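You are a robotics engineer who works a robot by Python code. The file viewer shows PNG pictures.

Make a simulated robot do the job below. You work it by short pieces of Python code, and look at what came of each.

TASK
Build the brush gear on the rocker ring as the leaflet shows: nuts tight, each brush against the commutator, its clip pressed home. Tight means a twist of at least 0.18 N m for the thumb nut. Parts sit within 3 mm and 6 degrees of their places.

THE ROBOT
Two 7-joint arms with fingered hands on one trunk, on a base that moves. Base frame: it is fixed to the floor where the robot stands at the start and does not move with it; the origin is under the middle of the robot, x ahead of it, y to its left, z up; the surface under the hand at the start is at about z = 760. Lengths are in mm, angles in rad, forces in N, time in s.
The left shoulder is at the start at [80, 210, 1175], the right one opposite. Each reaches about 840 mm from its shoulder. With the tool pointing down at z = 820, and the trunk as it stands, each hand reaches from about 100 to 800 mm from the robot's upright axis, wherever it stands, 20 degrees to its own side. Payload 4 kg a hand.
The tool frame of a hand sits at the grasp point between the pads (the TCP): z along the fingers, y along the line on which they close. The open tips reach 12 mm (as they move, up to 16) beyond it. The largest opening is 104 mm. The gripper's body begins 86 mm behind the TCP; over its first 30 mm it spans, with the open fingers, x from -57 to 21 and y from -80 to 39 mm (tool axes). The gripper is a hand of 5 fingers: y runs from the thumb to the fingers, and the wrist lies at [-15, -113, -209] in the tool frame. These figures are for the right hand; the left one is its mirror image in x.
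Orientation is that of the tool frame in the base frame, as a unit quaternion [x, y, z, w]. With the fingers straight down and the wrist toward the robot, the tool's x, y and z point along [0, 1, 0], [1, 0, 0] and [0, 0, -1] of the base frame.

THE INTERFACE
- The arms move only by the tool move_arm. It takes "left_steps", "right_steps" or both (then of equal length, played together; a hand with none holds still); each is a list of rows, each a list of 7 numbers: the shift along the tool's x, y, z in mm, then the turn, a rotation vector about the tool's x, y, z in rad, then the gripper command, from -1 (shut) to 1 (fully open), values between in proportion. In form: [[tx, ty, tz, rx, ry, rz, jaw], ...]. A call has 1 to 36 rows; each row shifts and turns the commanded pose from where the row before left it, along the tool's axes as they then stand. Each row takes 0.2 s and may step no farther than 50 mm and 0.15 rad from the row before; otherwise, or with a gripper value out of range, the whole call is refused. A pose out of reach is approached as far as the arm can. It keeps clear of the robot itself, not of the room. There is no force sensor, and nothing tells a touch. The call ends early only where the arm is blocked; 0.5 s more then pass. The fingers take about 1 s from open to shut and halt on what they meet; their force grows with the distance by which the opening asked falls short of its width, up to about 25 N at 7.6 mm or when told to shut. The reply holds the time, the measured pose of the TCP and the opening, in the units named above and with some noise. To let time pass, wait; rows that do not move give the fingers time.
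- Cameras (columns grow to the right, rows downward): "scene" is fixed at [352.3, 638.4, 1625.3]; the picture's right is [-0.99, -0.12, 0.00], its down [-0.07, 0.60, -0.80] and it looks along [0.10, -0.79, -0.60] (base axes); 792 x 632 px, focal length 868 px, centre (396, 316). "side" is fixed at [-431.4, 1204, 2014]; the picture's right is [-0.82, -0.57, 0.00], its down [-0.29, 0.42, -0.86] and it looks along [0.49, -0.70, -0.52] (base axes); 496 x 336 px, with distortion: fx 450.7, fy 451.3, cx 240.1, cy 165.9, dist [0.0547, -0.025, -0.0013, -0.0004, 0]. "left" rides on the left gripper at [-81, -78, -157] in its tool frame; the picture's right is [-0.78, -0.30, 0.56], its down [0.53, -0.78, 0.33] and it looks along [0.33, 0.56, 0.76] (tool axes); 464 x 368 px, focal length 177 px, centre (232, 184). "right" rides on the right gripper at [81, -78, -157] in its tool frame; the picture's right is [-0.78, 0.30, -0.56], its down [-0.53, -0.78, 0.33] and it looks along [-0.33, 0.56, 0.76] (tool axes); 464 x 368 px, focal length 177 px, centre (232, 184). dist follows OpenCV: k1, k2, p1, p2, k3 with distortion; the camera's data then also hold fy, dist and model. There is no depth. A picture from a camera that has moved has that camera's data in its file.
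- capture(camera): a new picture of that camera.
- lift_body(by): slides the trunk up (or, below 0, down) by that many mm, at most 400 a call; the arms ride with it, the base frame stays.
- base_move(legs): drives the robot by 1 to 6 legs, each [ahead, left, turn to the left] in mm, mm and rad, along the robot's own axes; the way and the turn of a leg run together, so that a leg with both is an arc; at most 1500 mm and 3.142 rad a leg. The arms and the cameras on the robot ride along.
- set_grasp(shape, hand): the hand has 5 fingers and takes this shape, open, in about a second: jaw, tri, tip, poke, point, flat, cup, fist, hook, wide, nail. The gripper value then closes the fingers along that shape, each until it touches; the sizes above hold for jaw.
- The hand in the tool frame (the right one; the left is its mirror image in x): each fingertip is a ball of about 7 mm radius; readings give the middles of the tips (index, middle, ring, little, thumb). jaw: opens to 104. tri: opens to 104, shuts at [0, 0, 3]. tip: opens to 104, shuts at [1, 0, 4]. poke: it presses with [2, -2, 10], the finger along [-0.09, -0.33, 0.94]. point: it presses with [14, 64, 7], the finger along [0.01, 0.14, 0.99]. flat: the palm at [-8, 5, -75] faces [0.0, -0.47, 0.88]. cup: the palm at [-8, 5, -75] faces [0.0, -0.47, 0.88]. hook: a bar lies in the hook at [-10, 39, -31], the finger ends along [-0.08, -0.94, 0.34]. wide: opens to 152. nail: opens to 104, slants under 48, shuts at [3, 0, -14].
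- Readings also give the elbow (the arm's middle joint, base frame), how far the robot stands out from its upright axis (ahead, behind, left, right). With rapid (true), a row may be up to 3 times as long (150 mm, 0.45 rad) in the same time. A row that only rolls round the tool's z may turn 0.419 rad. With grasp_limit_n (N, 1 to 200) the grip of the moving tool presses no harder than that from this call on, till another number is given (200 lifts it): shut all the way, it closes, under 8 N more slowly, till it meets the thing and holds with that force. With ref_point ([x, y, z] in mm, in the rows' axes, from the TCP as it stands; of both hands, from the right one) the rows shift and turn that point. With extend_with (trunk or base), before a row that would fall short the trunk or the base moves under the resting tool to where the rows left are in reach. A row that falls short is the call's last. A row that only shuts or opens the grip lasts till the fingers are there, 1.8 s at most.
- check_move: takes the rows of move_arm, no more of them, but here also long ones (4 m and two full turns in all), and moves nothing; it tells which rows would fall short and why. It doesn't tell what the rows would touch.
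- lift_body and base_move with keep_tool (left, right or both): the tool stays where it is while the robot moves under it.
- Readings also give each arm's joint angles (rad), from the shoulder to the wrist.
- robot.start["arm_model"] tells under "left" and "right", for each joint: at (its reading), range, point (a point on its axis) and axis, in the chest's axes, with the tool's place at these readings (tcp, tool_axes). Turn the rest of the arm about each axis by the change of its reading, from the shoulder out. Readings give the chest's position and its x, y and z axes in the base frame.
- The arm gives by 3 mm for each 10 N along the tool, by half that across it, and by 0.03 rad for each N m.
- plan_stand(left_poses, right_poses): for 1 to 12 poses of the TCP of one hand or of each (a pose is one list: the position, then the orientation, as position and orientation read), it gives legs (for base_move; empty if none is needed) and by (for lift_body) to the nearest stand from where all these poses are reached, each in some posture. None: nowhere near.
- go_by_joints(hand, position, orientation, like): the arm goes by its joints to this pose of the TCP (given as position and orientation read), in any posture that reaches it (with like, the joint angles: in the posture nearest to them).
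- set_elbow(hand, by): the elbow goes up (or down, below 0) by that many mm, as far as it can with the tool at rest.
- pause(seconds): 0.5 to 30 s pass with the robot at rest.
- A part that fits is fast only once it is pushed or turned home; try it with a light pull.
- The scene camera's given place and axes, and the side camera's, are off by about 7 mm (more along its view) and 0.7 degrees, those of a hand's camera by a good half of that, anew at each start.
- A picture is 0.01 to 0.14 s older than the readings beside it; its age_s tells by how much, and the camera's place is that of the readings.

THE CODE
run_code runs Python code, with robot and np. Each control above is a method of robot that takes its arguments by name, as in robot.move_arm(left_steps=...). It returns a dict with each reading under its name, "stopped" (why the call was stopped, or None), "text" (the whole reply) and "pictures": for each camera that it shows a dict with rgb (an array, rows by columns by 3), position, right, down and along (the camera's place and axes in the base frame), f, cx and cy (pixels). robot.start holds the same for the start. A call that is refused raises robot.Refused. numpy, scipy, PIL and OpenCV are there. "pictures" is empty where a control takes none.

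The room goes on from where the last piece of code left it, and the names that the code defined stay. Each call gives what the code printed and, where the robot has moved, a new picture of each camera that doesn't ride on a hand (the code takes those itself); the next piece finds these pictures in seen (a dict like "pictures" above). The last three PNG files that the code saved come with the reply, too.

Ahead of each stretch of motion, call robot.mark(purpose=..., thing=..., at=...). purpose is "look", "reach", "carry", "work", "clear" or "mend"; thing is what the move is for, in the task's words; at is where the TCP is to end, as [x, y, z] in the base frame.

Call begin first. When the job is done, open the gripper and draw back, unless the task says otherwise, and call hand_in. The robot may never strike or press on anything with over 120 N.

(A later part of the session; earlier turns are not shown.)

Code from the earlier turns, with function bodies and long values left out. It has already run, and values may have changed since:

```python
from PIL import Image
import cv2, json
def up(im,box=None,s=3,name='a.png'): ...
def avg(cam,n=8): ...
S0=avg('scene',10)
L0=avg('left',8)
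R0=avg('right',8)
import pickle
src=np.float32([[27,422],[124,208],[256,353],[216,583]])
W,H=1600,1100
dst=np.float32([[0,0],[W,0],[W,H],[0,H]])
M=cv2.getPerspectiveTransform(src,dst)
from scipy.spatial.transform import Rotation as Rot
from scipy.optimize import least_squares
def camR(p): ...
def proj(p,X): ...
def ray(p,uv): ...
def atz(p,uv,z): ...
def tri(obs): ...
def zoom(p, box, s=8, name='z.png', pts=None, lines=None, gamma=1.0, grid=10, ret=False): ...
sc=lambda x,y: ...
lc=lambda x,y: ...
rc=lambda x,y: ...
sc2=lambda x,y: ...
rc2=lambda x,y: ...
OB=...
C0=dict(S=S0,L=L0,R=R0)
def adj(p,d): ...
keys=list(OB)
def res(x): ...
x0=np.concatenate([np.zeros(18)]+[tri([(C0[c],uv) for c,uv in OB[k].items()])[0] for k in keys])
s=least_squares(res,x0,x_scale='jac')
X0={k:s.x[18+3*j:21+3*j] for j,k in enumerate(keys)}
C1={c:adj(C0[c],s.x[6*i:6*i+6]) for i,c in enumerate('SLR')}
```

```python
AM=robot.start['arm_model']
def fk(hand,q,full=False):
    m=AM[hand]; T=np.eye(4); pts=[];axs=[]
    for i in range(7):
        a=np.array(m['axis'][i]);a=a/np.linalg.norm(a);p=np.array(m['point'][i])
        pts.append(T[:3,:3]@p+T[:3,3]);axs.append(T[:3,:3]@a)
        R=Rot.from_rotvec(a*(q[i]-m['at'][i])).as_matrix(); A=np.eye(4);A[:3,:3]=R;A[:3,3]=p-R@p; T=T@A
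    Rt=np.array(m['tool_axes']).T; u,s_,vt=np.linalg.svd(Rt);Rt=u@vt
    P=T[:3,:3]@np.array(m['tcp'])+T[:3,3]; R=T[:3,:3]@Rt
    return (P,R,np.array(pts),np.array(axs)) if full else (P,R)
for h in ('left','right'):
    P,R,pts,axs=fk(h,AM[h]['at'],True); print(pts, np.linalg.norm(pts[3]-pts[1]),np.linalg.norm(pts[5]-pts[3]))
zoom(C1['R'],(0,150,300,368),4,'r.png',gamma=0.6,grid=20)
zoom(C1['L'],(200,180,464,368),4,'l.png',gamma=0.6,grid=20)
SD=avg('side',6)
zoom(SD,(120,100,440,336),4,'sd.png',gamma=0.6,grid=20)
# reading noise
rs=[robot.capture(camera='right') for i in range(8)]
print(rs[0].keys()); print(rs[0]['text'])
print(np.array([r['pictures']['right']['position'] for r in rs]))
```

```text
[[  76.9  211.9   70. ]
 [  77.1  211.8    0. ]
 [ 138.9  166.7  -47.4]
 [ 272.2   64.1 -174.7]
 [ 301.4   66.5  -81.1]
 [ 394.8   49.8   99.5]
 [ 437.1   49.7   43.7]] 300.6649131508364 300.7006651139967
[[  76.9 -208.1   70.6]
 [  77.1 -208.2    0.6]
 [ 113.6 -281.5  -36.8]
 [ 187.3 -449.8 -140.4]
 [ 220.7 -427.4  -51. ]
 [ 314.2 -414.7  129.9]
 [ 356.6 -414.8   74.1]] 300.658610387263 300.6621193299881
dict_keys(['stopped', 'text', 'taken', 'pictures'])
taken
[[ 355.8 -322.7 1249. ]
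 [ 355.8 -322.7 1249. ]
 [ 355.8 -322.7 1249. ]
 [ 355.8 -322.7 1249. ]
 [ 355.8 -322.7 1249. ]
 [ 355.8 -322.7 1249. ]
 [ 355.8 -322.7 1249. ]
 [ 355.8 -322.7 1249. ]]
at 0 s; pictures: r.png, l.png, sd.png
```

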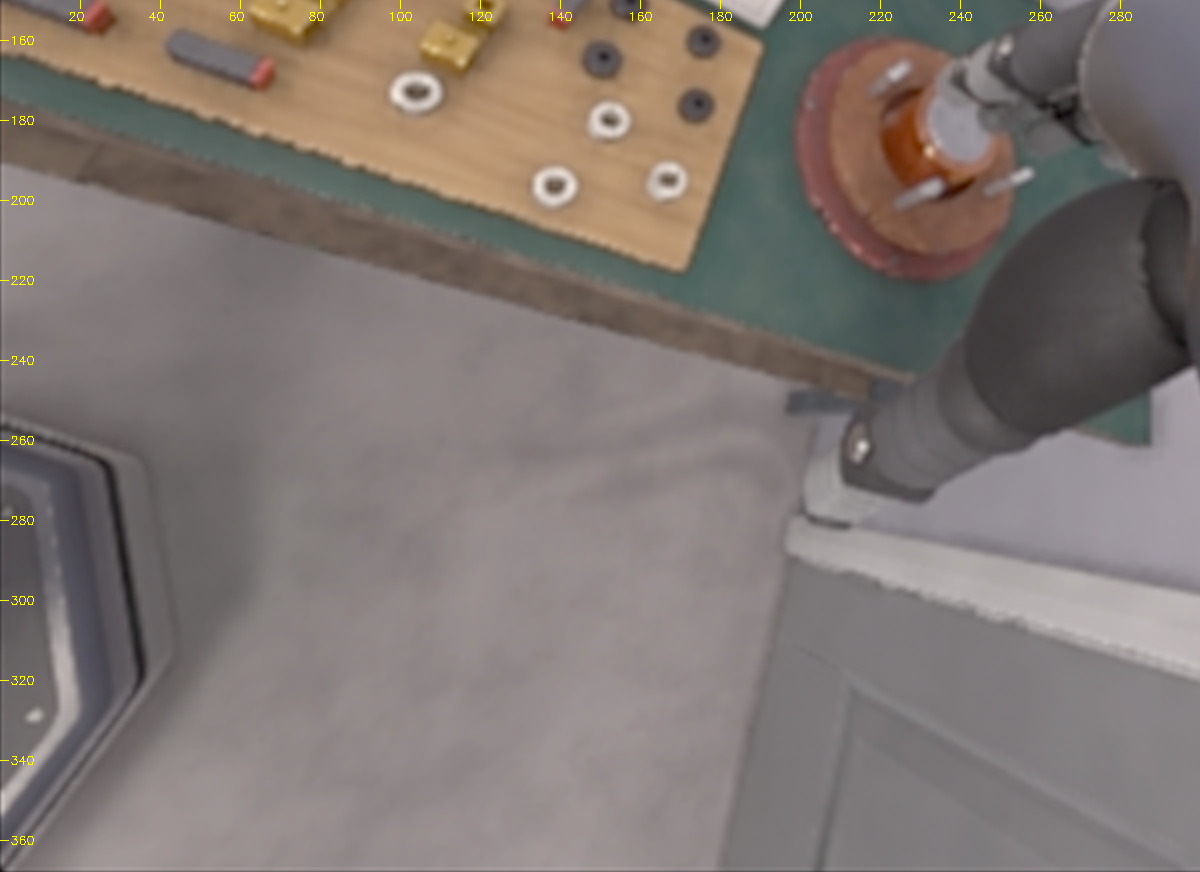

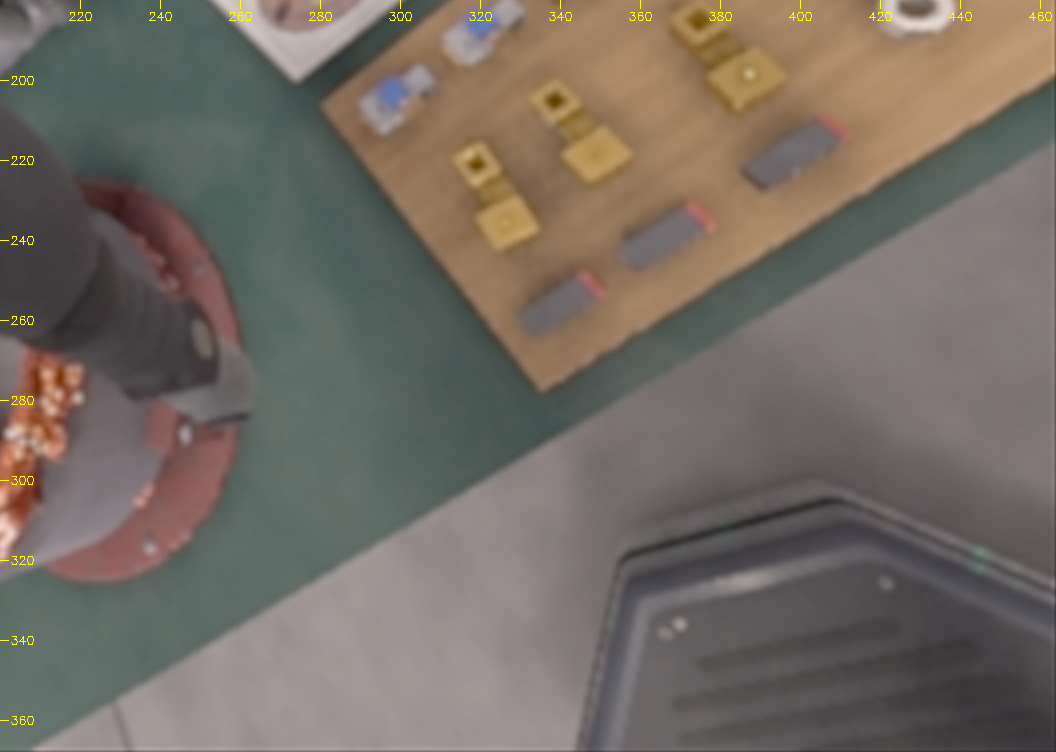

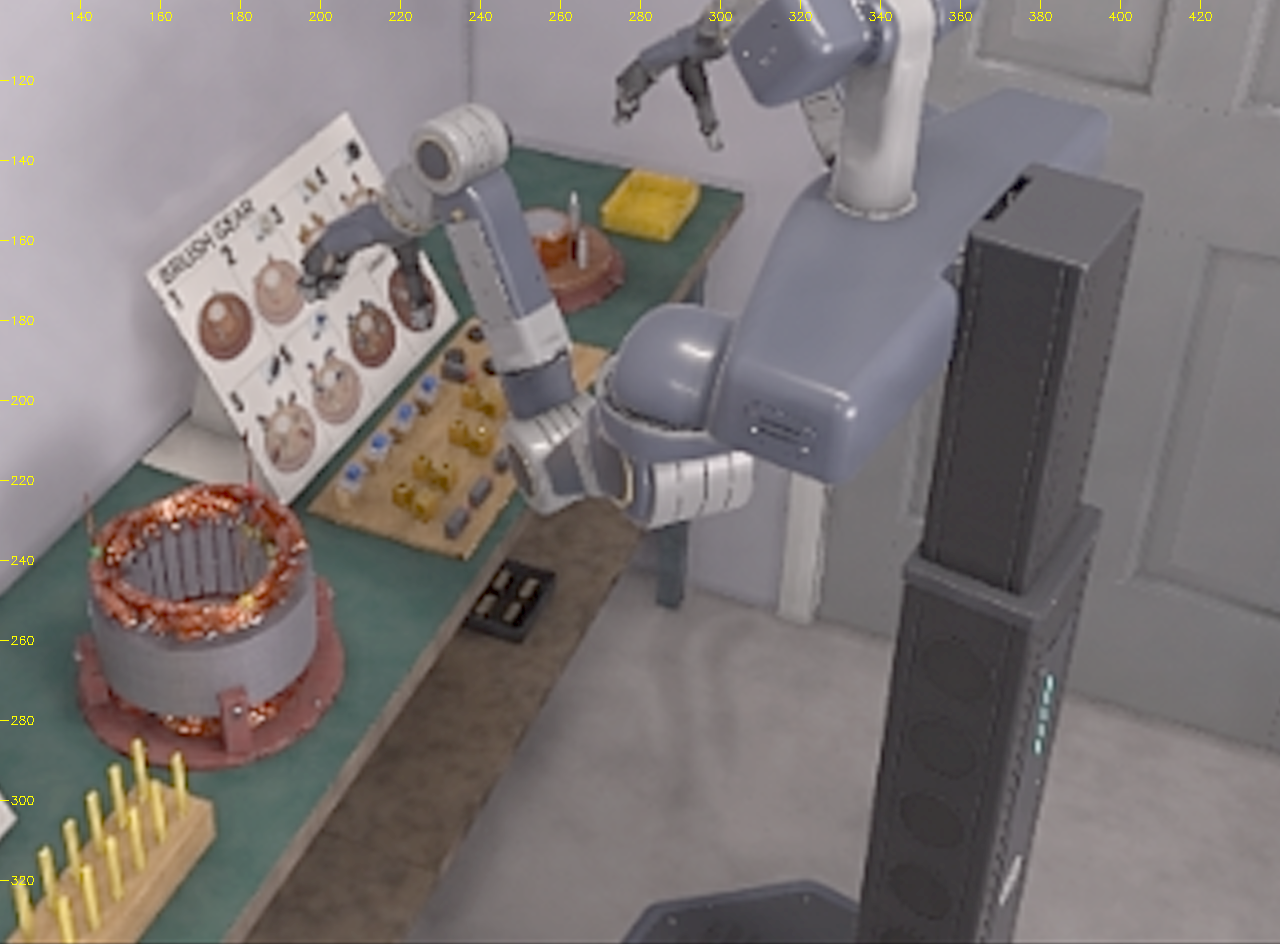

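```python
def undist(p,uv):
    K=np.array([[p['f'],0,p['cx']],[0,p['fy'],p['cy']],[0,0,1]])
    n=cv2.undistortPoints(np.array([[uv]],float),K,p['dist'])[0,0]; return np.array([p['cx']+p['f']*n[0],p['cy']+p['f']*n[1]])
print(tri([(SD,undist(SD,(322,321))),(C1['R'],(27,266))]))
print(tri([(SD,undist(SD,(284,325))),(C1['L'],(408,305))]))
for z in (100,150,200,250):
    print(z,atz(C1['L'],(408,302),z),atz(C1['L'],(354,316),z),atz(C1['R'],(36,264),z),atz(C1['R'],(43,310),z))
for z in (200,300,400,500): print('shelf',z,atz(SD,undist(SD,(225,333)),z),atz(SD,undist(SD,(278,240)),z))
print('wall',atz(C1['S'],(168,207),760),atz(C1['S'],(385,200),760),atz(C1['S'],(440,462),0),atz(C1['R'],(197,280),0),atz(C1['R'],(180,366),0))
print('backwall',atz(C1['S'],(33,630),760))
print('leaf',tri([(C1['S'],(124,208)),(C1['R'],(247,66))]),tri([(C1['S'],(27,422)),(C1['L'],(191,117))]),tri([(C1['L'],(426.5,80.5)),(C1['R'],(190.7,157))]))
print('bin',atz(C1['S'],(311,250),760),atz(C1['S'],(311,237),800),atz(C1['S'],(363,202),800))
def Rpsi(psi,tilt=0,side=0):
    # tool down, tool y at heading psi (deg)
    c,s=np.cos(np.radians(psi)),np.sin(np.radians(psi))
    R=np.array([[-s,c,0],[c,s,0],[0,0,-1.]])
    return R@Rot.from_euler('xy',[tilt,side],degrees=True).as_matrix()
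def ik(hand,P,R,q0,iters=60,margin=0.03,qpref=None):
    rg=np.array(AM[hand]['range']);q=np.array(q0,float)
    for it in range(iters):
        p,r,pts,axs=fk(hand,q,True)
        e=np.concatenate([(P-p)/300,Rot.from_matrix(R@r.T).as_rotvec()])
        if np.linalg.norm(e)<1e-4: break
        J=np.concatenate([np.cross(axs,p-pts).T/300,axs.T])
        free=np.ones(7,bool)
        for k in range(3):
            Jf=J*free; dq=Jf.T@np.linalg.solve(Jf@Jf.T+1e-4*np.eye(6),e)
            n=np.abs(dq).max(); dq*=min(1,0.3/max(n,1e-9))
            bad=((q+dq<rg[:,0]+margin)&(dq<0))|((q+dq>rg[:,1]-margin)&(dq>0))
            if not (bad&free).any(): break
            free&=~bad
        q=np.clip(q+dq,rg[:,0]+margin,rg[:,1]-margin)
    return q,np.linalg.norm(e)
def tochest(stand,P,R):
    x,y,h,z=stand; Rz=Rot.from_euler('z',h,degrees=True).as_matrix()
    return Rz.T@(np.array(P,float)-[x,y,z]),Rz.T@R
def yawrange(hand,stand,P,psi0=10):
    q0,e=ik(hand,*tochest(stand,P,Rpsi(psi0)),AM[hand]['at'],200)
    if e>1e-3: return None
    out=[]
    for sg in (-1,1):
        q=q0;last=psi0
        for psi in range(psi0,psi0+sg*230,sg*6):
            q,e=ik(hand,*tochest(stand,P,Rpsi(psi)),q,25)
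            if e>1e-3: break
            last=psi
        out.append(last)
    return out
pts={'A':(747,-535,830),'B':(672,-593,830),'C':(614,-520,830),'D':(688,-461,830),'H1':(515,-23,795),'H4':(560,-216,795),'clip':(600,0,805),'br':(455,-20,790)}
for stand in [(0,0,0,1175),(120,-150,0,1175),(120,-150,0,1300),(120,-200,10,1250),(150,-300,10,1250)]:
    print(stand,{k:yawrange('right',stand,P) for k,P in pts.items()})
```

```text
(array([ 168.89, -166.62,  297.91]), [array([-21.2,  -3.7]), array([-14.4,  34.1])])
(array([ 247.54, -107.87,  242.05]), [array([-4.6,  0.7]), array([8.7, 4.7])])
100 [ 249.34 -107.48  100.  ] [252.8  110.76 100.  ] [ 258.63 -111.54  100.  ] [ 125.04 -242.72  100.  ]
150 [ 257.74 -104.89  150.  ] [261.05 103.61 150.  ] [ 262.8  -120.75  150.  ] [ 135.01 -246.22  150.  ]
200 [ 266.14 -102.3   200.  ] [269.29  96.45 200.  ] [ 266.96 -129.96  200.  ] [ 144.98 -249.73  200.  ]
250 [274.54 -99.71 250.  ] [277.54  89.3  250.  ] [ 271.13 -139.16  250.  ] [ 154.95 -253.24  250.  ]
shelf 200 [457.56  46.9  200.  ] [ 593.69 -685.75  200.  ]
shelf 300 [408.56 110.69 300.  ] [ 537.18 -581.57  300.  ]
shelf 400 [359.55 174.47 400.  ] [ 480.67 -477.39  400.  ]
shelf 500 [310.55 238.26 500.  ] [ 424.16 -373.22  500.  ]
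wall [ 987.2  -797.22  760.  ] [ 564.43 -874.79  760.  ] [ 435.07 -896.44    0.  ] [ 442.15 -884.21    0.  ] [  26.02 -973.14    0.  ]
backwall [827.33 128.45 760.  ]
leaf (array([ 849.33, -343.2 , 1027.12]), [array([0.2, 0.5]), array([ 0.2, -0.2])]) (array([ 788.5 ,   69.95, 1027.12]), [array([1. , 1.6]), array([-0.3, -0.9])]) (array([ 698.3 , -364.58,  770.  ]), [array([0., 0.]), array([ 0., -0.])])
bin [ 674.79 -676.32  760.  ] [ 668.45 -657.62  800.  ] [ 595.21 -792.39  800.  ]
(0, 0, 0, 1175) {'A': None, 'B': None, 'C': [-98, 22], 'D': [-68, 10], 'H1': [-128, 160], 'H4': [-146, 124], 'clip': [-74, 100], 'br': [-158, 214]}
(120, -150, 0, 1175) {'A': [-110, 58], 'B': [-146, 76], 'C': [-200, 166], 'D': [-146, 106], 'H1': [-122, 202], 'H4': [-176, 226], 'clip': [-68, 136], 'br': [-128, 238]}
(120, -150, 0, 1300) {'A': [-86, 34], 'B': [-122, 52], 'C': [-164, 106], 'D': [-122, 82], 'H1': [-74, 148], 'H4': [-74, 202], 'clip': [-38, 106], 'br': [-80, 112]}
(120, -200, 10, 1250) {'A': [-116, 70], 'B': [-158, 94], 'C': [-206, 172], 'D': [-158, 124], 'H1': [-80, 172], 'H4': [-74, 226], 'clip': [-50, 124], 'br': [-74, 118]}
(150, -300, 10, 1250) {'A': [-134, 112], 'B': [-194, 172], 'C': [-56, 208], 'D': [-176, 184], 'H1': [-32, 142], 'H4': [-74, 82], 'clip': [-8, 106], 'br': [-38, 160]}
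at 0 s; pictures: none, as the robot has not moved
```

```python
def ikopt(hand,P,R,q0,iters=40):
    rg=np.array(AM[hand]['range']);mid=rg.mean(1);half=(rg[:,1]-rg[:,0])/2;q=np.array(q0,float)
    for it in range(iters):
        p,r,pts,axs=fk(hand,q,True)
        e=np.concatenate([(P-p)/300,Rot.from_matrix(R@r.T).as_rotvec()])
        J=np.concatenate([np.cross(axs,p-pts).T/300,axs.T])
        Jp=J.T@np.linalg.inv(J@J.T+1e-4*np.eye(6))
        u=(q-mid)/half; g=-u**7*0.6-0.02*u
        dq=Jp@e+((np.eye(7)-Jp@J)@g if it<iters-5 else 0)
        dq*=min(1,0.3/max(np.abs(dq).max(),1e-9)); q=np.clip(q+dq,rg[:,0],rg[:,1])
    return q,np.linalg.norm(e),np.minimum(q-rg[:,0],rg[:,1]-q)
ctr=np.array([680.3,-527.5])
def uv(phi,u,v,z):
    c,s=np.cos(np.radians(phi)),np.sin(np.radians(phi)); return np.array([ctr[0]+u*c-v*s,ctr[1]+u*s+v*c,z])
def trace(stand,P0,psi0,P1,psi1,q,n=10):
    for t in np.linspace(0,1,n+1)[1:]:
        q,e,m=ikopt('right',*tochest(stand,np.array(P0)*(1-t)+np.array(P1)*t,Rpsi(psi0*(1-t)+psi1*t)),q,12)
    return q,e,m
for stand in [(139,-250,9.6,1175),(139,-250,9.6,1250),(147,-300,9.6,1175),(147,-300,9.6,1250),(147,-300,9.6,1100)]:
    print(stand)
    Pm=np.array([560,-300,880.])
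    q0,e,m=ikopt('right',*tochest(stand,Pm,Rpsi(10)),AM['right']['at'],80)
    for nm,P,psi in [('A',uv(324.3,110,0,830),54.3),('B',uv(234.3,110,0,830),-35.7),('C',uv(144.3,110,0,830),-125.7),('Cup',uv(144.3,58,0,890),-125.7),('D',uv(54.3,110,0,830),144.3),('Dup',uv(54.3,58,0,890),144.3),('clip',(600,0,810),9.8),('br',(455,-20,785),9.8),('br4',(625,-255,785),99.8),('S3',(500,-308,785),10)]:
        q,e,m=trace(stand,Pm,10,P,psi,q0)
        el=fk('right',q,True)[2][3]
        print('  ',nm,round(e,3),q,'min margin',round(m.min(),2),m.argmin()+1,'elbow',el.round())
```

```text
(139, -250, 9.6, 1175)
   A 0.0 [ 0.9   1.02 -0.68  0.73  1.18 -1.42 -1.27] min margin 0.59 6 elbow [ 222. -409. -169.]
   B 0.0 [ 0.66  0.19 -0.07  1.88 -0.11 -1.44  0.19] min margin 0.57 6 elbow [ 107. -233. -298.]
   C 0.0 [-0.8   1.18  1.63  1.43 -1.83 -1.57  1.73] min margin 0.44 6 elbow [ 257.    4. -113.]
   Cup 0.0 [-0.62  1.31  1.52  1.33 -1.94 -1.62  1.64] min margin 0.39 6 elbow [301. -23. -79.]
   D 0.455 [ 0.11  1.38 -1.3   0.03  1.61 -1.91 -2.73] min margin 0.0 4 elbow [ 367. -261.  -61.]
   Dup 0.0 [ 0.54  1.43 -1.57  0.43  1.93 -1.95 -2.41] min margin 0.06 6 elbow [ 321. -379.  -40.]
   clip 0.0 [-0.65  0.76 -0.43  1.05 -0.25 -1.41  1.02] min margin 0.6 6 elbow [ 237.  -98. -229.]
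   br 0.0 [-0.89  0.49 -0.4   1.37 -0.43 -1.6   1.2 ] min margin 0.4 6 elbow [ 162. -117. -273.]
   br4 0.0 [ 0.59  0.72 -1.05  1.29  1.21 -1.42 -1.17] min margin 0.59 6 elbow [ 227. -329. -230.]
   S3 0.0 [ 0.26 -0.38 -0.54  2.15 -0.32 -1.18  0.2 ] min margin 0.42 4 elbow [ -49. -185. -271.]
(139, -250, 9.6, 1250)
   A 0.0 [ 0.9   1.04 -1.01  0.52  1.5  -1.2  -1.43] min margin 0.49 4 elbow [ 222. -417. -160.]
   B 0.0 [ 1.59  1.13 -2.04  1.72  0.35 -1.03  1.44] min margin 0.28 1 elbow [  55. -483. -119.]
   C 0.0 [-0.77  0.83  1.41  1.29 -1.44 -1.7   1.86] min margin 0.31 6 elbow [ 222.  -42. -204.]
   Cup 0.0 [-0.6   1.09  1.48  1.24 -1.73 -1.61  1.74] min margin 0.4 6 elbow [ 285.  -41. -139.]
   D 0.735 [-0.01  1.32 -1.17  0.03  1.51 -1.78 -2.91] min margin 0.0 4 elbow [ 367. -223.  -79.]
   Dup 0.0 [ 0.44  1.29 -1.43  0.21  1.72 -1.88 -2.56] min margin 0.13 6 elbow [ 330. -348.  -84.]
   clip 0.0 [-0.55  0.77 -0.75  0.87 -0.1  -1.23  1.23] min margin 0.78 6 elbow [ 254. -117. -225.]
   br 0.0 [-0.66  0.51 -0.81  1.19 -0.28 -1.45  1.44] min margin 0.56 6 elbow [ 192. -138. -268.]
   br4 0.0 [ 0.62  0.76 -1.32  1.11  1.38 -1.16 -1.3 ] min margin 0.84 6 elbow [ 232. -343. -219.]
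   S3 0.0 [ 1.11  0.82 -2.4   1.93 -0.13 -1.2   1.52] min margin 0.17 3 elbow [ 167. -420. -193.]
(147, -300, 9.6, 1175)
   A 0.0 [ 0.91  0.94 -0.75  0.93  1.17 -1.39 -1.11] min margin 0.61 6 elbow [ 211. -400. -188.]
   B 0.0 [ 0.59  0.11 -0.17  1.96 -0.2  -1.47  0.33] min margin 0.54 6 elbow [  88. -220. -300.]
   C 0.0 [-0.91  1.23  1.68  1.41 -1.87 -1.6   1.85] min margin 0.41 6 elbow [237.  27. -98.]
   Cup 0.0 [-0.74  1.35  1.57  1.33 -1.99 -1.65  1.75] min margin 0.36 6 elbow [280.   3. -66.]
   D 0.164 [ 0.12  1.35 -1.25  0.03  1.63 -1.87 -2.55] min margin 0.0 4 elbow [ 364. -263.  -69.]
   Dup 0.0 [ 0.53  1.42 -1.55  0.57  1.97 -1.89 -2.25] min margin 0.12 6 elbow [ 323. -376.  -44.]
   clip 0.0 [-0.77  0.9  -0.42  0.8  -0.24 -1.34  1.1 ] min margin 0.67 6 elbow [ 245.  -58. -199.]
   br 0.0 [-1.04  0.63 -0.29  1.15 -0.45 -1.56  1.25] min margin 0.45 6 elbow [ 164.  -73. -254.]
   br4 0.0 [ 0.46  0.74 -1.06  1.27  1.2  -1.34 -1.07] min margin 0.66 6 elbow [ 245. -311. -227.]
   S3 0.0 [ 0.17 -0.28 -0.71  2.08 -0.47 -1.27  0.45] min margin 0.49 4 elbow [ -22. -204. -283.]
(147, -300, 9.6, 1250)
   A 0.0 [ 0.72  0.81 -0.35  0.76  0.88 -1.36 -1.34] min margin 0.65 6 elbow [ 226. -348. -220.]
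   B 0.0 [ 0.54 -0.   -0.11  1.8  -0.23 -1.2   0.37] min margin 0.76 4 elbow [  59. -200. -299.]
   C 0.0 [-0.89  1.01  1.63  1.27 -1.65 -1.6   1.96] min margin 0.41 6 elbow [ 223.    1. -158.]
   Cup 0.0 [-0.72  1.16  1.58  1.23 -1.81 -1.61  1.85] min margin 0.4 6 elbow [ 271.  -12. -118.]
   D 0.678 [ 0.02  1.31 -1.    0.03  1.39 -1.74 -2.71] min margin 0.0 4 elbow [ 364. -229.  -87.]
   Dup 0.0 [ 0.45  1.27 -1.43  0.41  1.76 -1.83 -2.38] min margin 0.18 6 elbow [ 325. -352.  -91.]
   clip 0.0 [-0.77  0.89 -0.54  0.58 -0.2  -1.14  1.24] min margin 0.54 4 elbow [ 244.  -60. -201.]
   br 0.0 [-0.91  0.63 -0.59  0.95 -0.31 -1.39  1.46] min margin 0.61 6 elbow [ 186.  -87. -252.]
   br4 0.0 [ 0.25  0.55 -0.69  1.09  0.96 -1.34 -1.32] min margin 0.67 6 elbow [ 214. -257. -263.]
   S3 0.0 [ 0.12 -0.35 -0.58  1.86 -0.49 -0.99  0.52] min margin 0.7 4 elbow [ -40. -205. -276.]
(147, -300, 9.6, 1100)
   A 0.0 [ 1.04  1.19 -1.12  1.02  1.53 -1.34 -0.95] min margin 0.67 6 elbow [ 201. -455. -118.]
   B 0.0 [ 1.48  1.43 -1.76  2.06  0.72 -1.39  1.49] min margin 0.39 1 elbow [  84. -507.  -36.]
   C 0.148 [ 0.38  1.96 -2.31  1.5   2.13 -1.58  3.  ] min margin 0.0 7 elbow [ 325. -322.  127.]
   Cup 0.0 [ 0.51  1.97 -2.12  1.36  2.02 -1.81  3.  ] min margin 0.0 7 elbow [ 307. -355.  126.]
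   D 0.0 [ 0.29  1.45 -1.42  0.24  1.85 -1.95 -2.33] min margin 0.05 6 elbow [ 357. -311.  -39.]
   Dup 0.0 [ 0.55  1.57 -1.6   0.62  2.11 -1.97 -2.18] min margin 0.04 6 elbow [ 322. -383.    3.]
   clip 0.0 [-0.47  1.33 -1.44  0.92  0.66 -1.42  1.44] min margin 0.59 6 elbow [345. -93. -73.]
   br 0.0 [-0.56  1.37 -1.69  1.27  0.79 -1.59  1.89] min margin 0.41 6 elbow [338. -70. -57.]
   br4 0.0 [ 0.56  1.06 -1.34  1.39  1.51 -1.25 -0.88] min margin 0.76 6 elbow [ 287. -362. -149.]
   S3 0.0 [ 0.54  1.24 -1.97  2.23  0.44 -1.62  1.79] min margin 0.33 4 elbow [ 313. -372.  -88.]
at 0 s; pictures: none, as the robot has not moved
```

```python
print('lead',tri([(C1['S'],(233.5,569)),(SD,undist(SD,(181,208)))]))
LOG=[]
ST={'r':robot.start}
def pose(r,h='right'):
    return np.array(r[h+'_position'],float),Rot.from_quat(r[h+'_orientation']).as_matrix()
CMD={h:pose(robot.start,h) for h in ('left','right')}
JAW={'left':1.0,'right':1.0}
def torows(h,poses,jaws):
    P,R=CMD[h];rows=[]
    for (P2,R2),j in zip(poses,jaws):
        rows.append([float(v) for v in list(R.T@(P2-P))+list(Rot.from_matrix(R.T@R2).as_rotvec())+[j]]);P,R=P2,R2
    return rows
def ease(n):
    t=np.arange(1,n+1)/n; return t
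q0=np.array(AM['left']['at']); q1=q0+np.array([1.8,0,0,0,0,0.25,0])
off=CMD['left'][0]-fk('left',q0)[0]; dR=fk('left',q0)[1].T@CMD['left'][1]
n=22; tt=np.arange(1,n+1)/n; tt=0.75*tt+0.25*(1-np.cos(np.pi*tt))/2
parkposes=[]
for t in tt:
    q=q0+(q1-q0)*t; q[5]=q0[5]+0.25*min(1,2.5*t)
    p,r=fk('left',q); parkposes.append((p+off,r@dR))
rows=torows('left',parkposes,[1]*n)
print(np.array([p for p,r in parkposes])[::3], np.abs(np.array(rows)).max(0), max(np.linalg.norm(r[:3]) for r in rows),max(np.linalg.norm(r[3:6]) for r in rows))
print(robot.check_move(left_steps=rows)['text'])
```

```text
lead (array([557.83, 176.04, 977.74]), [array([ 0.4, -0.8]), array([-0.1,  0.1])])
[[ 529.07   58.94 1066.78]
 [ 565.78  161.49 1076.28]
 [ 577.44  290.15 1088.57]
 [ 545.94  428.32 1098.46]
 [ 467.32  547.71 1098.08]
 [ 363.76  637.58 1097.69]
 [ 253.03  692.44 1097.33]
 [ 151.25  717.03 1097.04]] [45.73 20.41  2.85  0.03  0.02  0.09  1.  ] 48.533985558077845 0.0951205219788074
every row is in reach
left fingertips at the last pose, as now bent (base frame): [[144.0, 775.0, 1106.0], [127.0, 773.0, 1105.0], [110.0, 769.0, 1109.0], [97.0, 758.0, 1127.0], [162.0, 663.0, 1079.0]]
at 0 s; pictures: scene, side
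```

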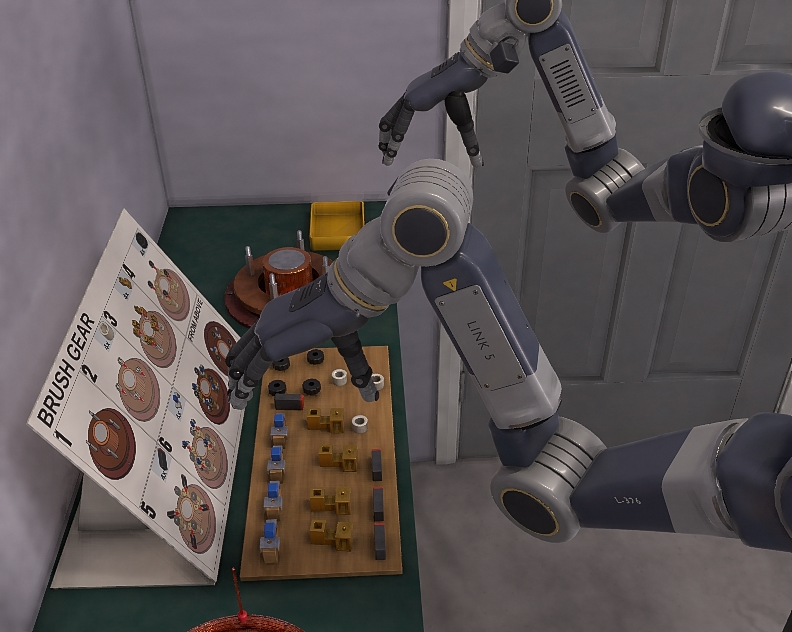

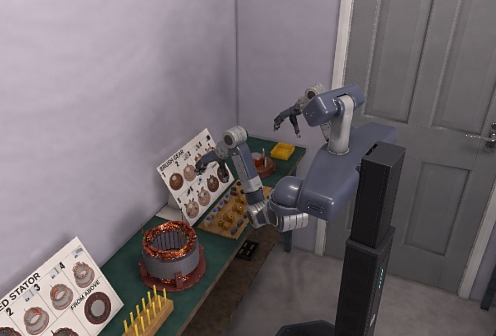

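```python
robot.mark(purpose='clear',thing='left arm, out of the work area',at=[float(v) for v in parkposes[-1][0]])
r=robot.move_arm(left_steps=rows); print(r['text']); CMD['left']=parkposes[-1]; LOG.append(r)
S1=avg('scene',8); R1=avg('right',6)
robot.mark(purpose='reach',thing='rocker ring and parts board',at=[638,-600,1093])
r=robot.base_move(legs=[[117.5,-285.4,0.168]]); print(r['text']); LOG.append(r)
S2=avg('scene',8); R2=avg('right',8)
zoom(R2,(0,0,464,368),3,'r.png',grid=20)
zoom(S2,(210,200,370,350),8,'s.png')
```

```text
t: 5.5
left_position: [147.1, 717.4, 1093.7]
left_orientation: [-0.106, 0.987, 0.12, -0.004]
left_width: 103.6
left_shape: jaw
left_fingertips: [[-6.3, 58.0, 3.5], [11.4, 58.9, 4.7], [28.7, 60.4, 0.0], [43.2, 56.7, -18.9], [0.5, -58.7, 2.1]]
left_joint angles: [0.841, 1.14, 0.667, 1.686, -0.808, -1.566, -0.169]
left_elbow: [267.9, 399.2, 1035.4]
right_position: [434.0, -403.4, 1093.3]
right_orientation: [0.707, 0.707, 0.0, -0.001]
right_width: 103.5
right_shape: jaw
right_fingertips: [[6.1, 58.4, 3.5], [-10.8, 59.4, 4.7], [-27.7, 59.5, -0.7], [-43.2, 57.6, -19.1], [-0.1, -59.2, 1.6]]
right_joint angles: [1.11, 1.138, -0.469, 1.803, 0.995, -2.011, 0.065]
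right_elbow: [190.7, -450.4, 1032.7]
left joints allow a turn about the tool's z of: [1.222, -1.92]
trunk travel left (down, up): [-550.0, 290.0]
robot x, y, heading: [1.7, -0.5, -0.002]
stands out: [510.0, 270.0, 787.0, 518.0]
chest position: [2.0, -0.3, 1174.7]
chest axes: [[1.0, 0.0, -0.0018], [0.0, 1.0, -0.0003], [0.0018, 0.0003, 1.0]]
t: 8.0
left_position: [169.5, 463.7, 1094.1]
left_orientation: [-0.188, 0.975, 0.12, -0.015]
left_width: 103.6
left_shape: jaw
left_fingertips: [[-6.3, 58.0, 3.5], [11.4, 58.9, 4.7], [28.7, 60.4, 0.0], [43.2, 56.7, -18.9], [0.5, -58.7, 2.1]]
left_joint angles: [0.841, 1.141, 0.667, 1.684, -0.808, -1.566, -0.169]
left_elbow: [337.2, 170.8, 1038.2]
right_position: [637.7, -594.2, 1093.5]
right_orientation: [0.645, 0.764, 0.0, -0.002]
right_width: 103.5
right_shape: jaw
right_fingertips: [[6.1, 58.4, 3.5], [-10.8, 59.4, 4.7], [-27.7, 59.5, -0.7], [-43.2, 57.6, -19.1], [-0.1, -59.2, 1.6]]
right_joint angles: [1.11, 1.138, -0.471, 1.801, 0.995, -2.011, 0.065]
right_elbow: [404.0, -683.1, 1037.9]
trunk travel left (down, up): [-551.0, 289.0]
robot x, y, heading: [141.1, -269.4, 0.174]
stands out: [511.0, 270.0, 786.0, 519.0]
chest position: [144.0, -268.0, 1176.0]
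chest axes: [[0.986, 0.1667, -0.0023], [-0.1667, 0.986, 0.0004], [0.0023, -0.0001, 1.0]]
at 8 s; pictures: scene, side, r.png, s.png
```

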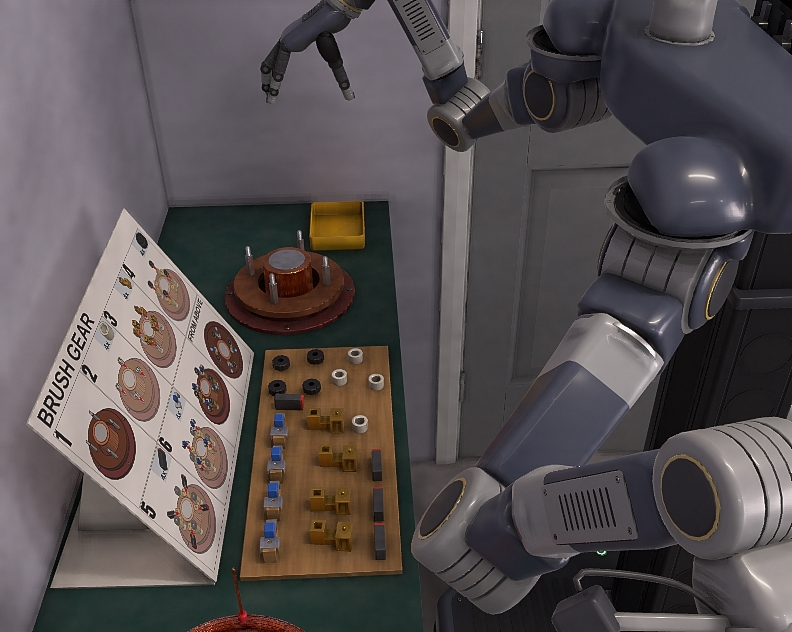

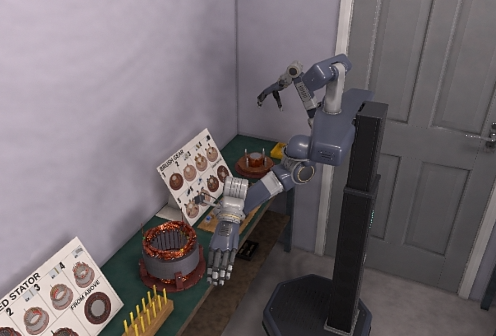

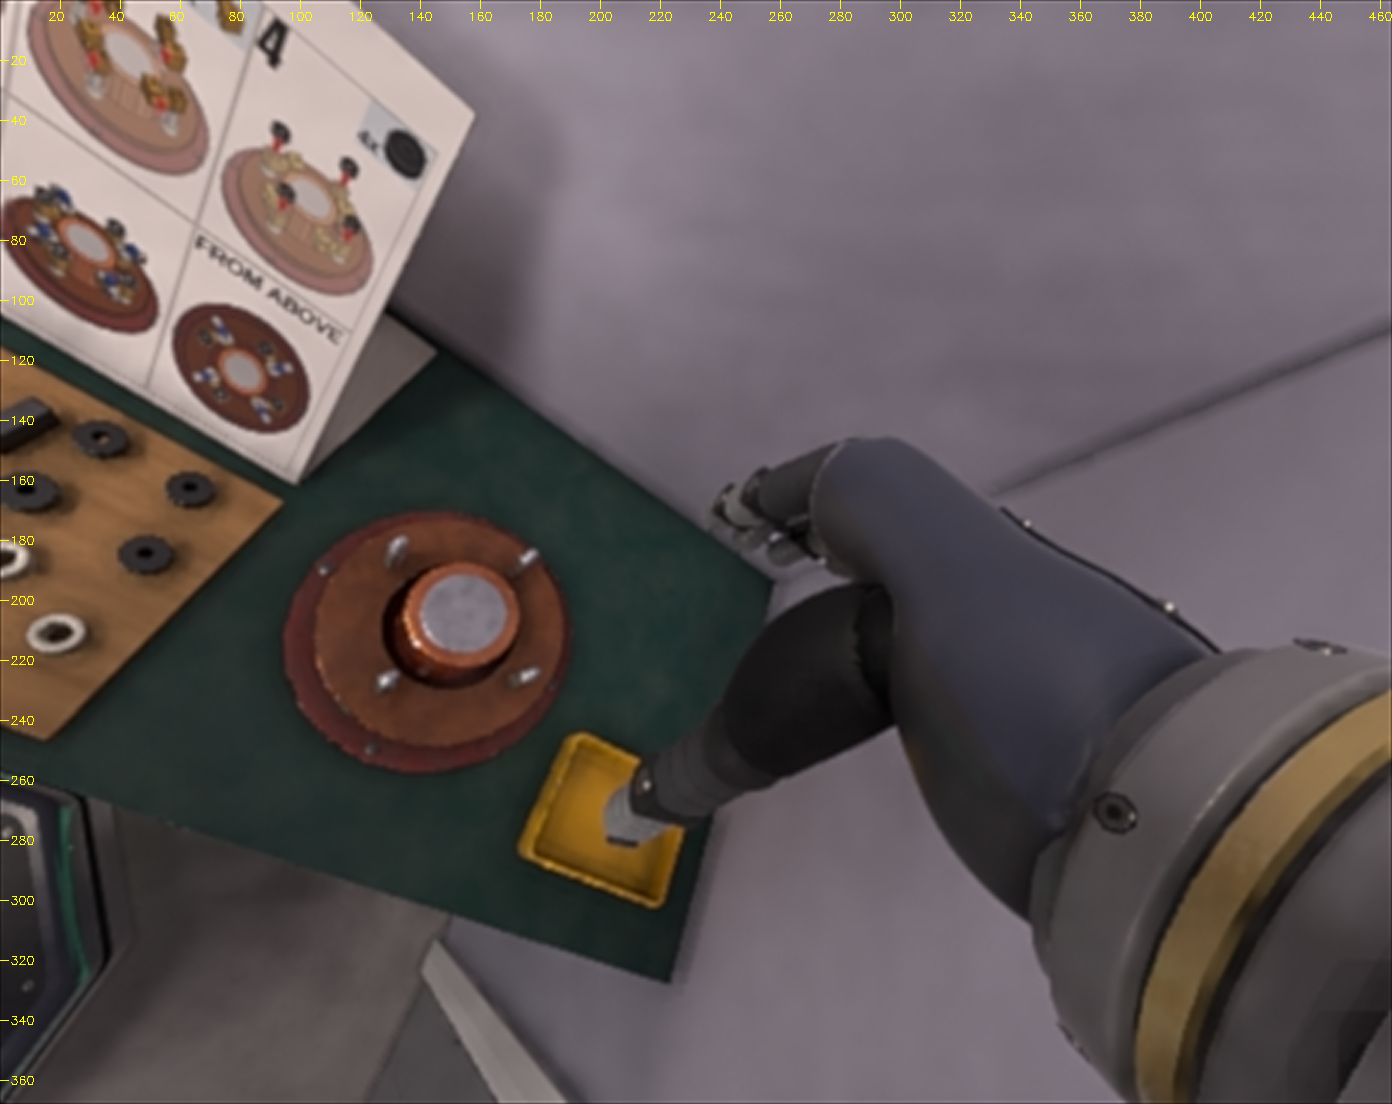

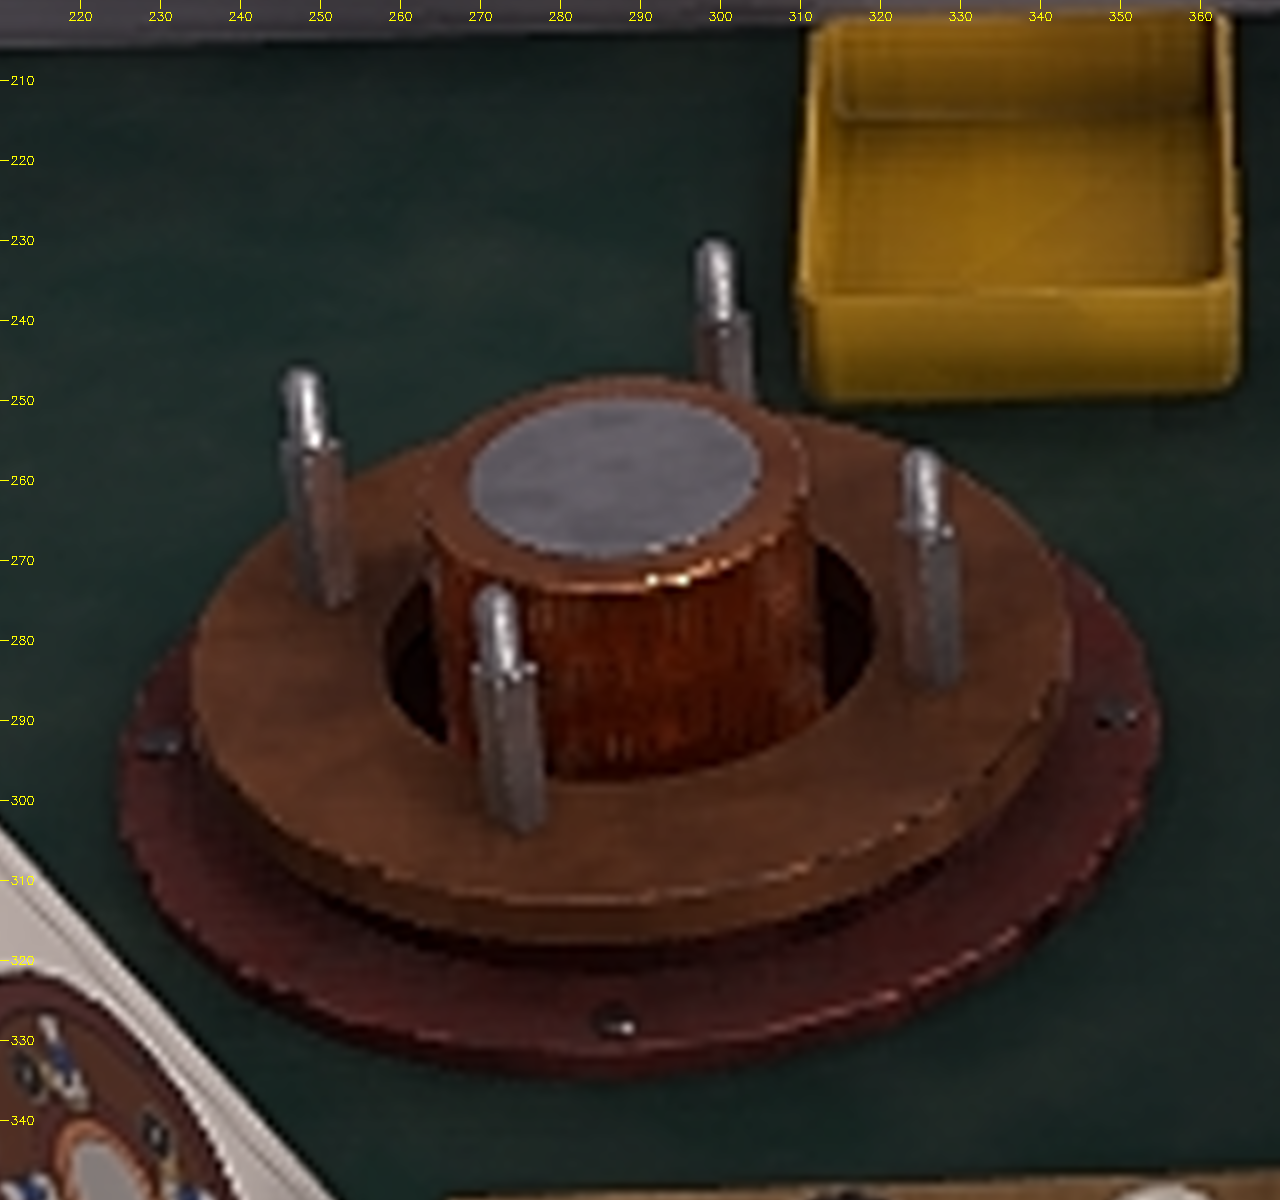

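```python
lib=r'''
import numpy as np, cv2
from scipy.spatial.transform import Rotation as Rot
INF=1e9
def Rz(a):
    c,s=np.cos(np.radians(a)),np.sin(np.radians(a)); return np.array([[c,-s,0],[s,c,0],[0,0,1.]])
def box(x0,x1,y0,y1,z0,z1,tag=None,R=None,t=None): return dict(k='box',lo=np.array([x0,y0,z0],float),hi=np.array([x1,y1,z1],float),R=np.eye(3) if R is None else R,t=np.zeros(3) if t is None else np.array(t,float),tag=tag)
def cyl(x,y,r,z0,z1,tag=None,ns=4): return dict(k='cyl',r=r,z0=z0,z1=z1,R=np.eye(3),t=np.array([x,y,0.]),tag=tag,ns=ns)
def sph(x,y,z,r,tag=None): return dict(k='sph',r=r,R=np.eye(3),t=np.array([x,y,z],float),tag=tag)
def place(prims,R,t,pre=''):
    out=[]
    for i,p in enumerate(prims):
        q=dict(p); q['R']=R@p['R']; q['t']=R@p['t']+t; q['tag']=pre+str(p['tag'] if p['tag'] is not None else i); out.append(q)
    return out
def hit(p,o,D):
    o=(p['R'].T@(o-p['t'])).astype(np.float32); d=D@p['R'].astype(np.float32)
    if p['k']=='box':
        inv=1/np.where(np.abs(d)<1e-9,1e-9,d); a=(p['lo'].astype(np.float32)-o)*inv; b=(p['hi'].astype(np.float32)-o)*inv
        tn=np.minimum(a,b); tf=np.maximum(a,b).min(1); f=tn.argmax(1); t=tn.max(1)
        return np.where((t<tf)&(t>0),t,INF),f
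    o=o.astype(np.float64); d=d.astype(np.float64)
    if p['k']=='sph':
        b=d@o; disc=b*b-(o@o-p['r']**2); t=-b-np.sqrt(np.maximum(disc,0))
        return np.where(disc>0,t,INF),np.zeros(len(d),int)
    A=d[:,0]**2+d[:,1]**2+1e-12; B=d[:,0]*o[0]+d[:,1]*o[1]; C=o[0]**2+o[1]**2-p['r']**2
    disc=B*B-A*C; s=np.sqrt(np.maximum(disc,0)); t0=(-B-s)/A; t1=(-B+s)/A
    a=(p['z0']-o[2])/d[:,2]; b=(p['z1']-o[2])/d[:,2]; zn=np.minimum(a,b); zf=np.maximum(a,b)
    t=np.maximum(t0,zn); ok=(disc>0)&(t<np.minimum(t1,zf))&(t>0)
    side=(o[0]*d[:,1]-o[1]*d[:,0])/np.sqrt(A)/p['r']
    f=np.where(zn>t0,0,1+np.clip(((side+1)/2*p['ns']).astype(int),0,p['ns']-1))
    return np.where(ok,t,INF),f
def corners(p):
    if p['k']=='box': lo,hi=p['lo'],p['hi']
    elif p['k']=='cyl': lo,hi=np.array([-p['r'],-p['r'],p['z0']]),np.array([p['r'],p['r'],p['z1']])
    else: lo,hi=-np.ones(3)*p['r'],np.ones(3)*p['r']
    c=np.array([[x,y,z] for x in (lo[0],hi[0]) for y in (lo[1],hi[1]) for z in (lo[2],hi[2])]); return c@p['R'].T+p['t']
def camR(p):
    R=np.stack([p['right'],p['down'],p['along']],1); u,s,vt=np.linalg.svd(R); return u@vt
def proj(p,X):
    X=np.asarray(X,float); c=(X-p['position'])@camR(p)
    return np.stack([p['cx']+p['f']*c[...,0]/c[...,2],p['cy']+p['f']*c[...,1]/c[...,2]],-1)
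def bbox(cam,prims,m=4):
    uv=proj(cam,np.concatenate([corners(p) for p in prims])); H,W=cam['rgb'].shape[:2]
    return (max(0,int(uv[:,0].min()-m)),max(0,int(uv[:,1].min()-m)),min(W,int(uv[:,0].max()+m+1)),min(H,int(uv[:,1].max()+m+1)))
_G={}
def grid(cam,b,ss,jit=True):
    key=(b,ss,jit,cam['f'],cam['cx'])
    if key not in _G:
        if len(_G)>300: _G.clear()
        x=b[0]+(np.arange((b[2]-b[0])*ss)+.5)/ss; y=b[1]+(np.arange((b[3]-b[1])*ss)+.5)/ss
        X,Y=np.meshgrid(x,y)
        if jit:
            I,J=np.meshgrid(np.arange(len(x))%ss,np.arange(len(y))%ss)
            X=X+((J+.5)/ss-.5)/ss; Y=Y-((I+.5)/ss-.5)/ss
        d=np.stack([(X-cam['cx'])/cam['f'],(Y-cam['cy'])/cam['f'],np.ones_like(X)],-1)
        _G[key]=(d/np.linalg.norm(d,axis=-1,keepdims=True)).astype(np.float32)
    return _G[key]
def labels(cam,prims,b,ss=3,jit=True):
    G=grid(cam,b,ss,jit); Rc=camR(cam); D=G@Rc.T.astype(np.float32); H,W=D.shape[:2]
    T=np.full((H,W),INF); L=np.zeros((H,W),int); tags={}
    for i,p in enumerate(prims):
        tg=p['tag'] if p['tag'] is not None else i
        base=tags.setdefault(tg,1+8*len(tags))
        c=(corners(p)-cam['position'])@Rc
        if c[:,2].min()<1: x0,y0,x1,y1=0,0,W,H
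        else:
            u=(cam['cx']+cam['f']*c[:,0]/c[:,2]-b[0])*ss; v=(cam['cy']+cam['f']*c[:,1]/c[:,2]-b[1])*ss
            x0,x1,y0,y1=max(0,int(u.min())-1),min(W,int(u.max())+2),max(0,int(v.min())-1),min(H,int(v.max())+2)
        if x1<=x0 or y1<=y0: continue
        t,f=hit(p,cam['position'],D[y0:y1,x0:x1].reshape(-1,3)); t=t.reshape(y1-y0,-1); f=f.reshape(y1-y0,-1)
        m=t<T[y0:y1,x0:x1]; T[y0:y1,x0:x1][m]=t[m]; L[y0:y1,x0:x1][m]=base+f[m]
    return L,tags
def cover(L,ss,ids,sig):
    H,W=L.shape[0]//ss,L.shape[1]//ss
    lut=np.zeros(max(L.max(),max(ids))+1,int); lut[ids]=np.arange(len(ids))
    pix=(np.arange(H*ss)//ss)[:,None]*W+(np.arange(W*ss)//ss)[None]
    C=np.bincount((pix*len(ids)+lut[L]).ravel(),minlength=H*W*len(ids)).reshape(H,W,len(ids)).astype(np.float32)/ss/ss
    return cv2.GaussianBlur(C,(0,0),sig).reshape(H,W,len(ids))
def edges(cam,prims,b,s):
    L,_=labels(cam,prims,b,s,False); 
    ids={}
    e=np.zeros(L.shape,bool)
    M=L.copy()
    tags=_
    for i,p in enumerate(prims):
        if p['k']=='cyl':
            base=tags[p['tag'] if p['tag'] is not None else i]; M[(L>base)&(L<base+8)]=base+1
    e[:-1]|=M[:-1]!=M[1:]; e[:,:-1]|=M[:,:-1]!=M[:,1:]; return e
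class View:
    """one crop of one picture; fn(params)->(camera,prims)"""
    def __init__(s,fn,par,sig,ss=3,b=None,mask=None,band=2.5,wt=1.,skip=(),focus=None):
        s.fn,s.sig,s.ss,s.band,s.wt,s.skip,s.focus=fn,sig,ss,band,wt,skip,focus
        cam,pr=fn(par); s.b=b or bbox(cam,[p for p in pr if not any(str(p['tag']).startswith(k) for k in skip) and (focus is None or any(str(p['tag']).startswith(k) for k in focus))])
        b=s.b; s.I=cam.get('f32',cam['rgb'])[b[1]:b[3],b[0]:b[2]].astype(np.float32); s.mask=None if mask is None else mask[b[1]:b[3],b[0]:b[2]]
    def prep(s,par):
        cam,pr=s.fn(par); L,tags=labels(cam,pr,s.b,s.ss); s.ids=np.unique(np.concatenate([[0],L.ravel()]))
        C=cover(L,s.ss,s.ids,s.sig); H,W,K=C.shape; s.C=C
        name={v:k for k,v in tags.items()}; nm=['']+[str(name[1+8*((i-1)//8)]) for i in s.ids[1:]]
        Lc=L[s.ss//2::s.ss,s.ss//2::s.ss]
        e=np.zeros((H,W),np.uint8); e[:-1]|=Lc[:-1]!=Lc[1:]; e[:,:-1]|=Lc[:,:-1]!=Lc[:,1:]
        w=(cv2.distanceTransform(1-e,cv2.DIST_L2,3)<=s.band).astype(np.float32)
        if s.focus is not None:
            f=np.isin(Lc,[i for i,n in zip(s.ids,nm) if any(n.startswith(k) for k in s.focus)]).astype(np.uint8)
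            w*=cv2.distanceTransform(1-f,cv2.DIST_L2,3)<=s.band
        sk=[j for j,n in enumerate(nm) if n and any(n.startswith(k) for k in s.skip)]
        if sk: w*=C[...,sk].sum(-1)<0.03
        if s.mask is not None: w*=s.mask
        # colour of each face varies slowly over the picture: global mean plus smooth correction
        A=C.reshape(-1,K); y=s.I.reshape(-1,3); ww=w.ravel().copy()
        for it in range(3):
            col=np.linalg.solve((A*ww[:,None]).T@A+0.05*np.eye(K),(A*ww[:,None]).T@y+0.05*y.mean(0)[None])
            r=np.linalg.norm(y-A@col,axis=1); ww=w.ravel()/(1+(r/25)**2)
        F=np.broadcast_to(col[None,None],(H,W,K,3)).copy(); w2=ww.reshape(H,W)
        for it in range(2):
            r=s.I-np.einsum('hwk,hwkc->hwc',C,F); C2=C**3*w2[...,None]
            den=cv2.GaussianBlur(C2,(0,0),5).reshape(H,W,K)+0.01
            for c in range(3): F[...,c]+=cv2.GaussianBlur(C2*r[...,c:c+1],(0,0),5).reshape(H,W,K)/den
        s.F=F.astype(np.float32); s.syn=np.einsum('hwk,hwkc->hwc',C,s.F); r=np.linalg.norm(s.I-s.syn,axis=-1)
        s.sel=w>0; s.w=(np.sqrt(w/(1+(r/18)**2))[s.sel]*s.wt/12)[:,None]; s.Fs=s.F[s.sel]; s.rms=float(np.sqrt((r[s.sel]**2).mean())) if s.sel.any() else 0
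        return ((s.syn-s.I)[s.sel]*s.w).ravel()
    def res(s,par):
        cam,pr=s.fn(par); L,_=labels(cam,pr,s.b,s.ss); C=cover(L,s.ss,s.ids,s.sig)
        return ((np.einsum('nk,nkc->nc',C[s.sel],s.Fs)-s.I[s.sel])*s.w).ravel()
class Track(dict):
    def __init__(s,d): super().__init__(d); s.used=set()
    def __getitem__(s,k): s.used.add(k); return dict.__getitem__(s,k)
def fit(views,par,free,prior={},iters=6,verbose=False,extra=None):
    """free: name->step; prior: name->(value,sigma)"""
    par=dict(par); keys=list(free); n=len(keys); uses=[]
    for v in views:
        t=Track(par); v.fn(t); uses.append([j for j,k in enumerate(keys) if k in t.used])
    st=np.array([free[k] for k in keys])
    for it in range(iters):
        Hh=np.zeros((n,n)); g=np.zeros(n)
        for v,js in zip(views,uses):
            r=v.prep(par); J=[]
            if not js or not len(r): continue
            for j in js:
                k=keys[j]; J.append((v.res({**par,k:par[k]+free[k]})-v.res({**par,k:par[k]-free[k]}))/2)
            J=np.array(J); Hh[np.ix_(js,js)]+=J@J.T; g[js]+=J@r
        for j,k in enumerate(keys):
            if k in prior: w=(free[k]/prior[k][1])**2; Hh[j,j]+=w; g[j]+=w*(par[k]-prior[k][0])/free[k]
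        d=-np.linalg.solve(Hh+0.02*np.eye(n),g)*1.3; m=np.abs(d).max(); d=np.clip(d,-3,3)
        for j,k in enumerate(keys): par[k]+=d[j]*free[k]
        if verbose: print(it,round(m,2),[round(v.rms,1) for v in views])
        if m<0.06: break
    sd=np.sqrt(np.diag(np.linalg.inv(Hh+1e-6*np.eye(n))))*st
    return par,dict(zip(keys,sd))
'''
open('lib.py','w').write(lib); exec(lib)
def overlay(cam,prims,b=None,s=8,gamma=0.75,both=False):
    b=b or bbox(cam,prims); a=zoom(cam,b,s,gamma=gamma,ret=True,grid=0 if both else 10); o=a.copy(); e=edges(cam,prims,b,s); o[e]=(o[e]*0.35+np.array([0,255,0])*0.65).astype(np.uint8)
    return np.concatenate([a,o],1) if both else o
def sheet(ims,name='o.png',W=1600):
    rows=[];cur=[];w=0
    for a in ims:
        if cur and w+a.shape[1]>W: rows.append(cur);cur=[];w=0
        cur.append(a);w+=a.shape[1]+4
    rows.append(cur); WW=max(sum(a.shape[1]+4 for a in r) for r in rows)
    out=np.zeros((sum(max(a.shape[0] for a in r)+4 for r in rows),WW,3),np.uint8);y=0
    for r in rows:
        x=0
        for a in r: out[y:y+a.shape[0],x:x+a.shape[1]]=a;x+=a.shape[1]+4
        y+=max(a.shape[0] for a in r)+4
    Image.fromarray(out).save(name)
def camadj(p,par,pre):
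    return adj(p,np.array([par[pre+k] for k in 'xyz']+[np.radians(par[pre+k]) for k in 'abc']))
PHI={'D':0,'C':90,'B':180,'A':270}
def ringprims(p):
    pr=[cyl(0,0,p['rb'],p['zt'],p['zb'],'base',6),cyl(0,0,p['rr'],p['zr']-p['tr'],p['zr'],'ring',6),cyl(0,0,p['rh'],p['zr'],p['zr']+.02,'hole',1),
        cyl(0,0,p['rc'],p['zr'],p['zc'],'comm',7),cyl(0,0,p['rs'],p['zc'],p['zc']+.02,'shaft',1)]
    for k,a in PHI.items():
        h=p['sq']/2; u,v=p['su'],p['sv']
        pr+=place([box(u-h,u+h,v-h,v+h,p['zr'],p['zs'],'sq'),cyl(u,v,p['rt'],p['zs'],p['ztip']-p['rt'],'th',3),sph(u,v,p['ztip']-p['rt'],p['rt'],'tip')],Rz(a),np.zeros(3),'st'+k)
    return place(pr,Rz(p['phi']),np.array([p['cx'],p['cy'],0]))
PAR=dict(cx=680.3,cy=-527.5,phi=54.3,rb=104,zt=760,zb=766,rr=87,zr=795,tr=10,rh=49,rc=38,zc=838,rs=28,sq=9.5,su=58.5,sv=32,zs=835,rt=3.8,ztip=852)
for i,c in enumerate('SLR'):
    for j,k in enumerate('xyz'): PAR[c+k]=s.x[6*i+j]
    for j,k in enumerate('abc'): PAR[c+k]=np.degrees(s.x[6*i+3+j])
sheet([overlay(camadj(S2,PAR,'S'),ringprims(PAR),s=6),overlay(camadj(R2,PAR,'R'),ringprims(PAR),(90,165,195,262),s=7)])
```

```text
at 8 s; pictures: o.png
```

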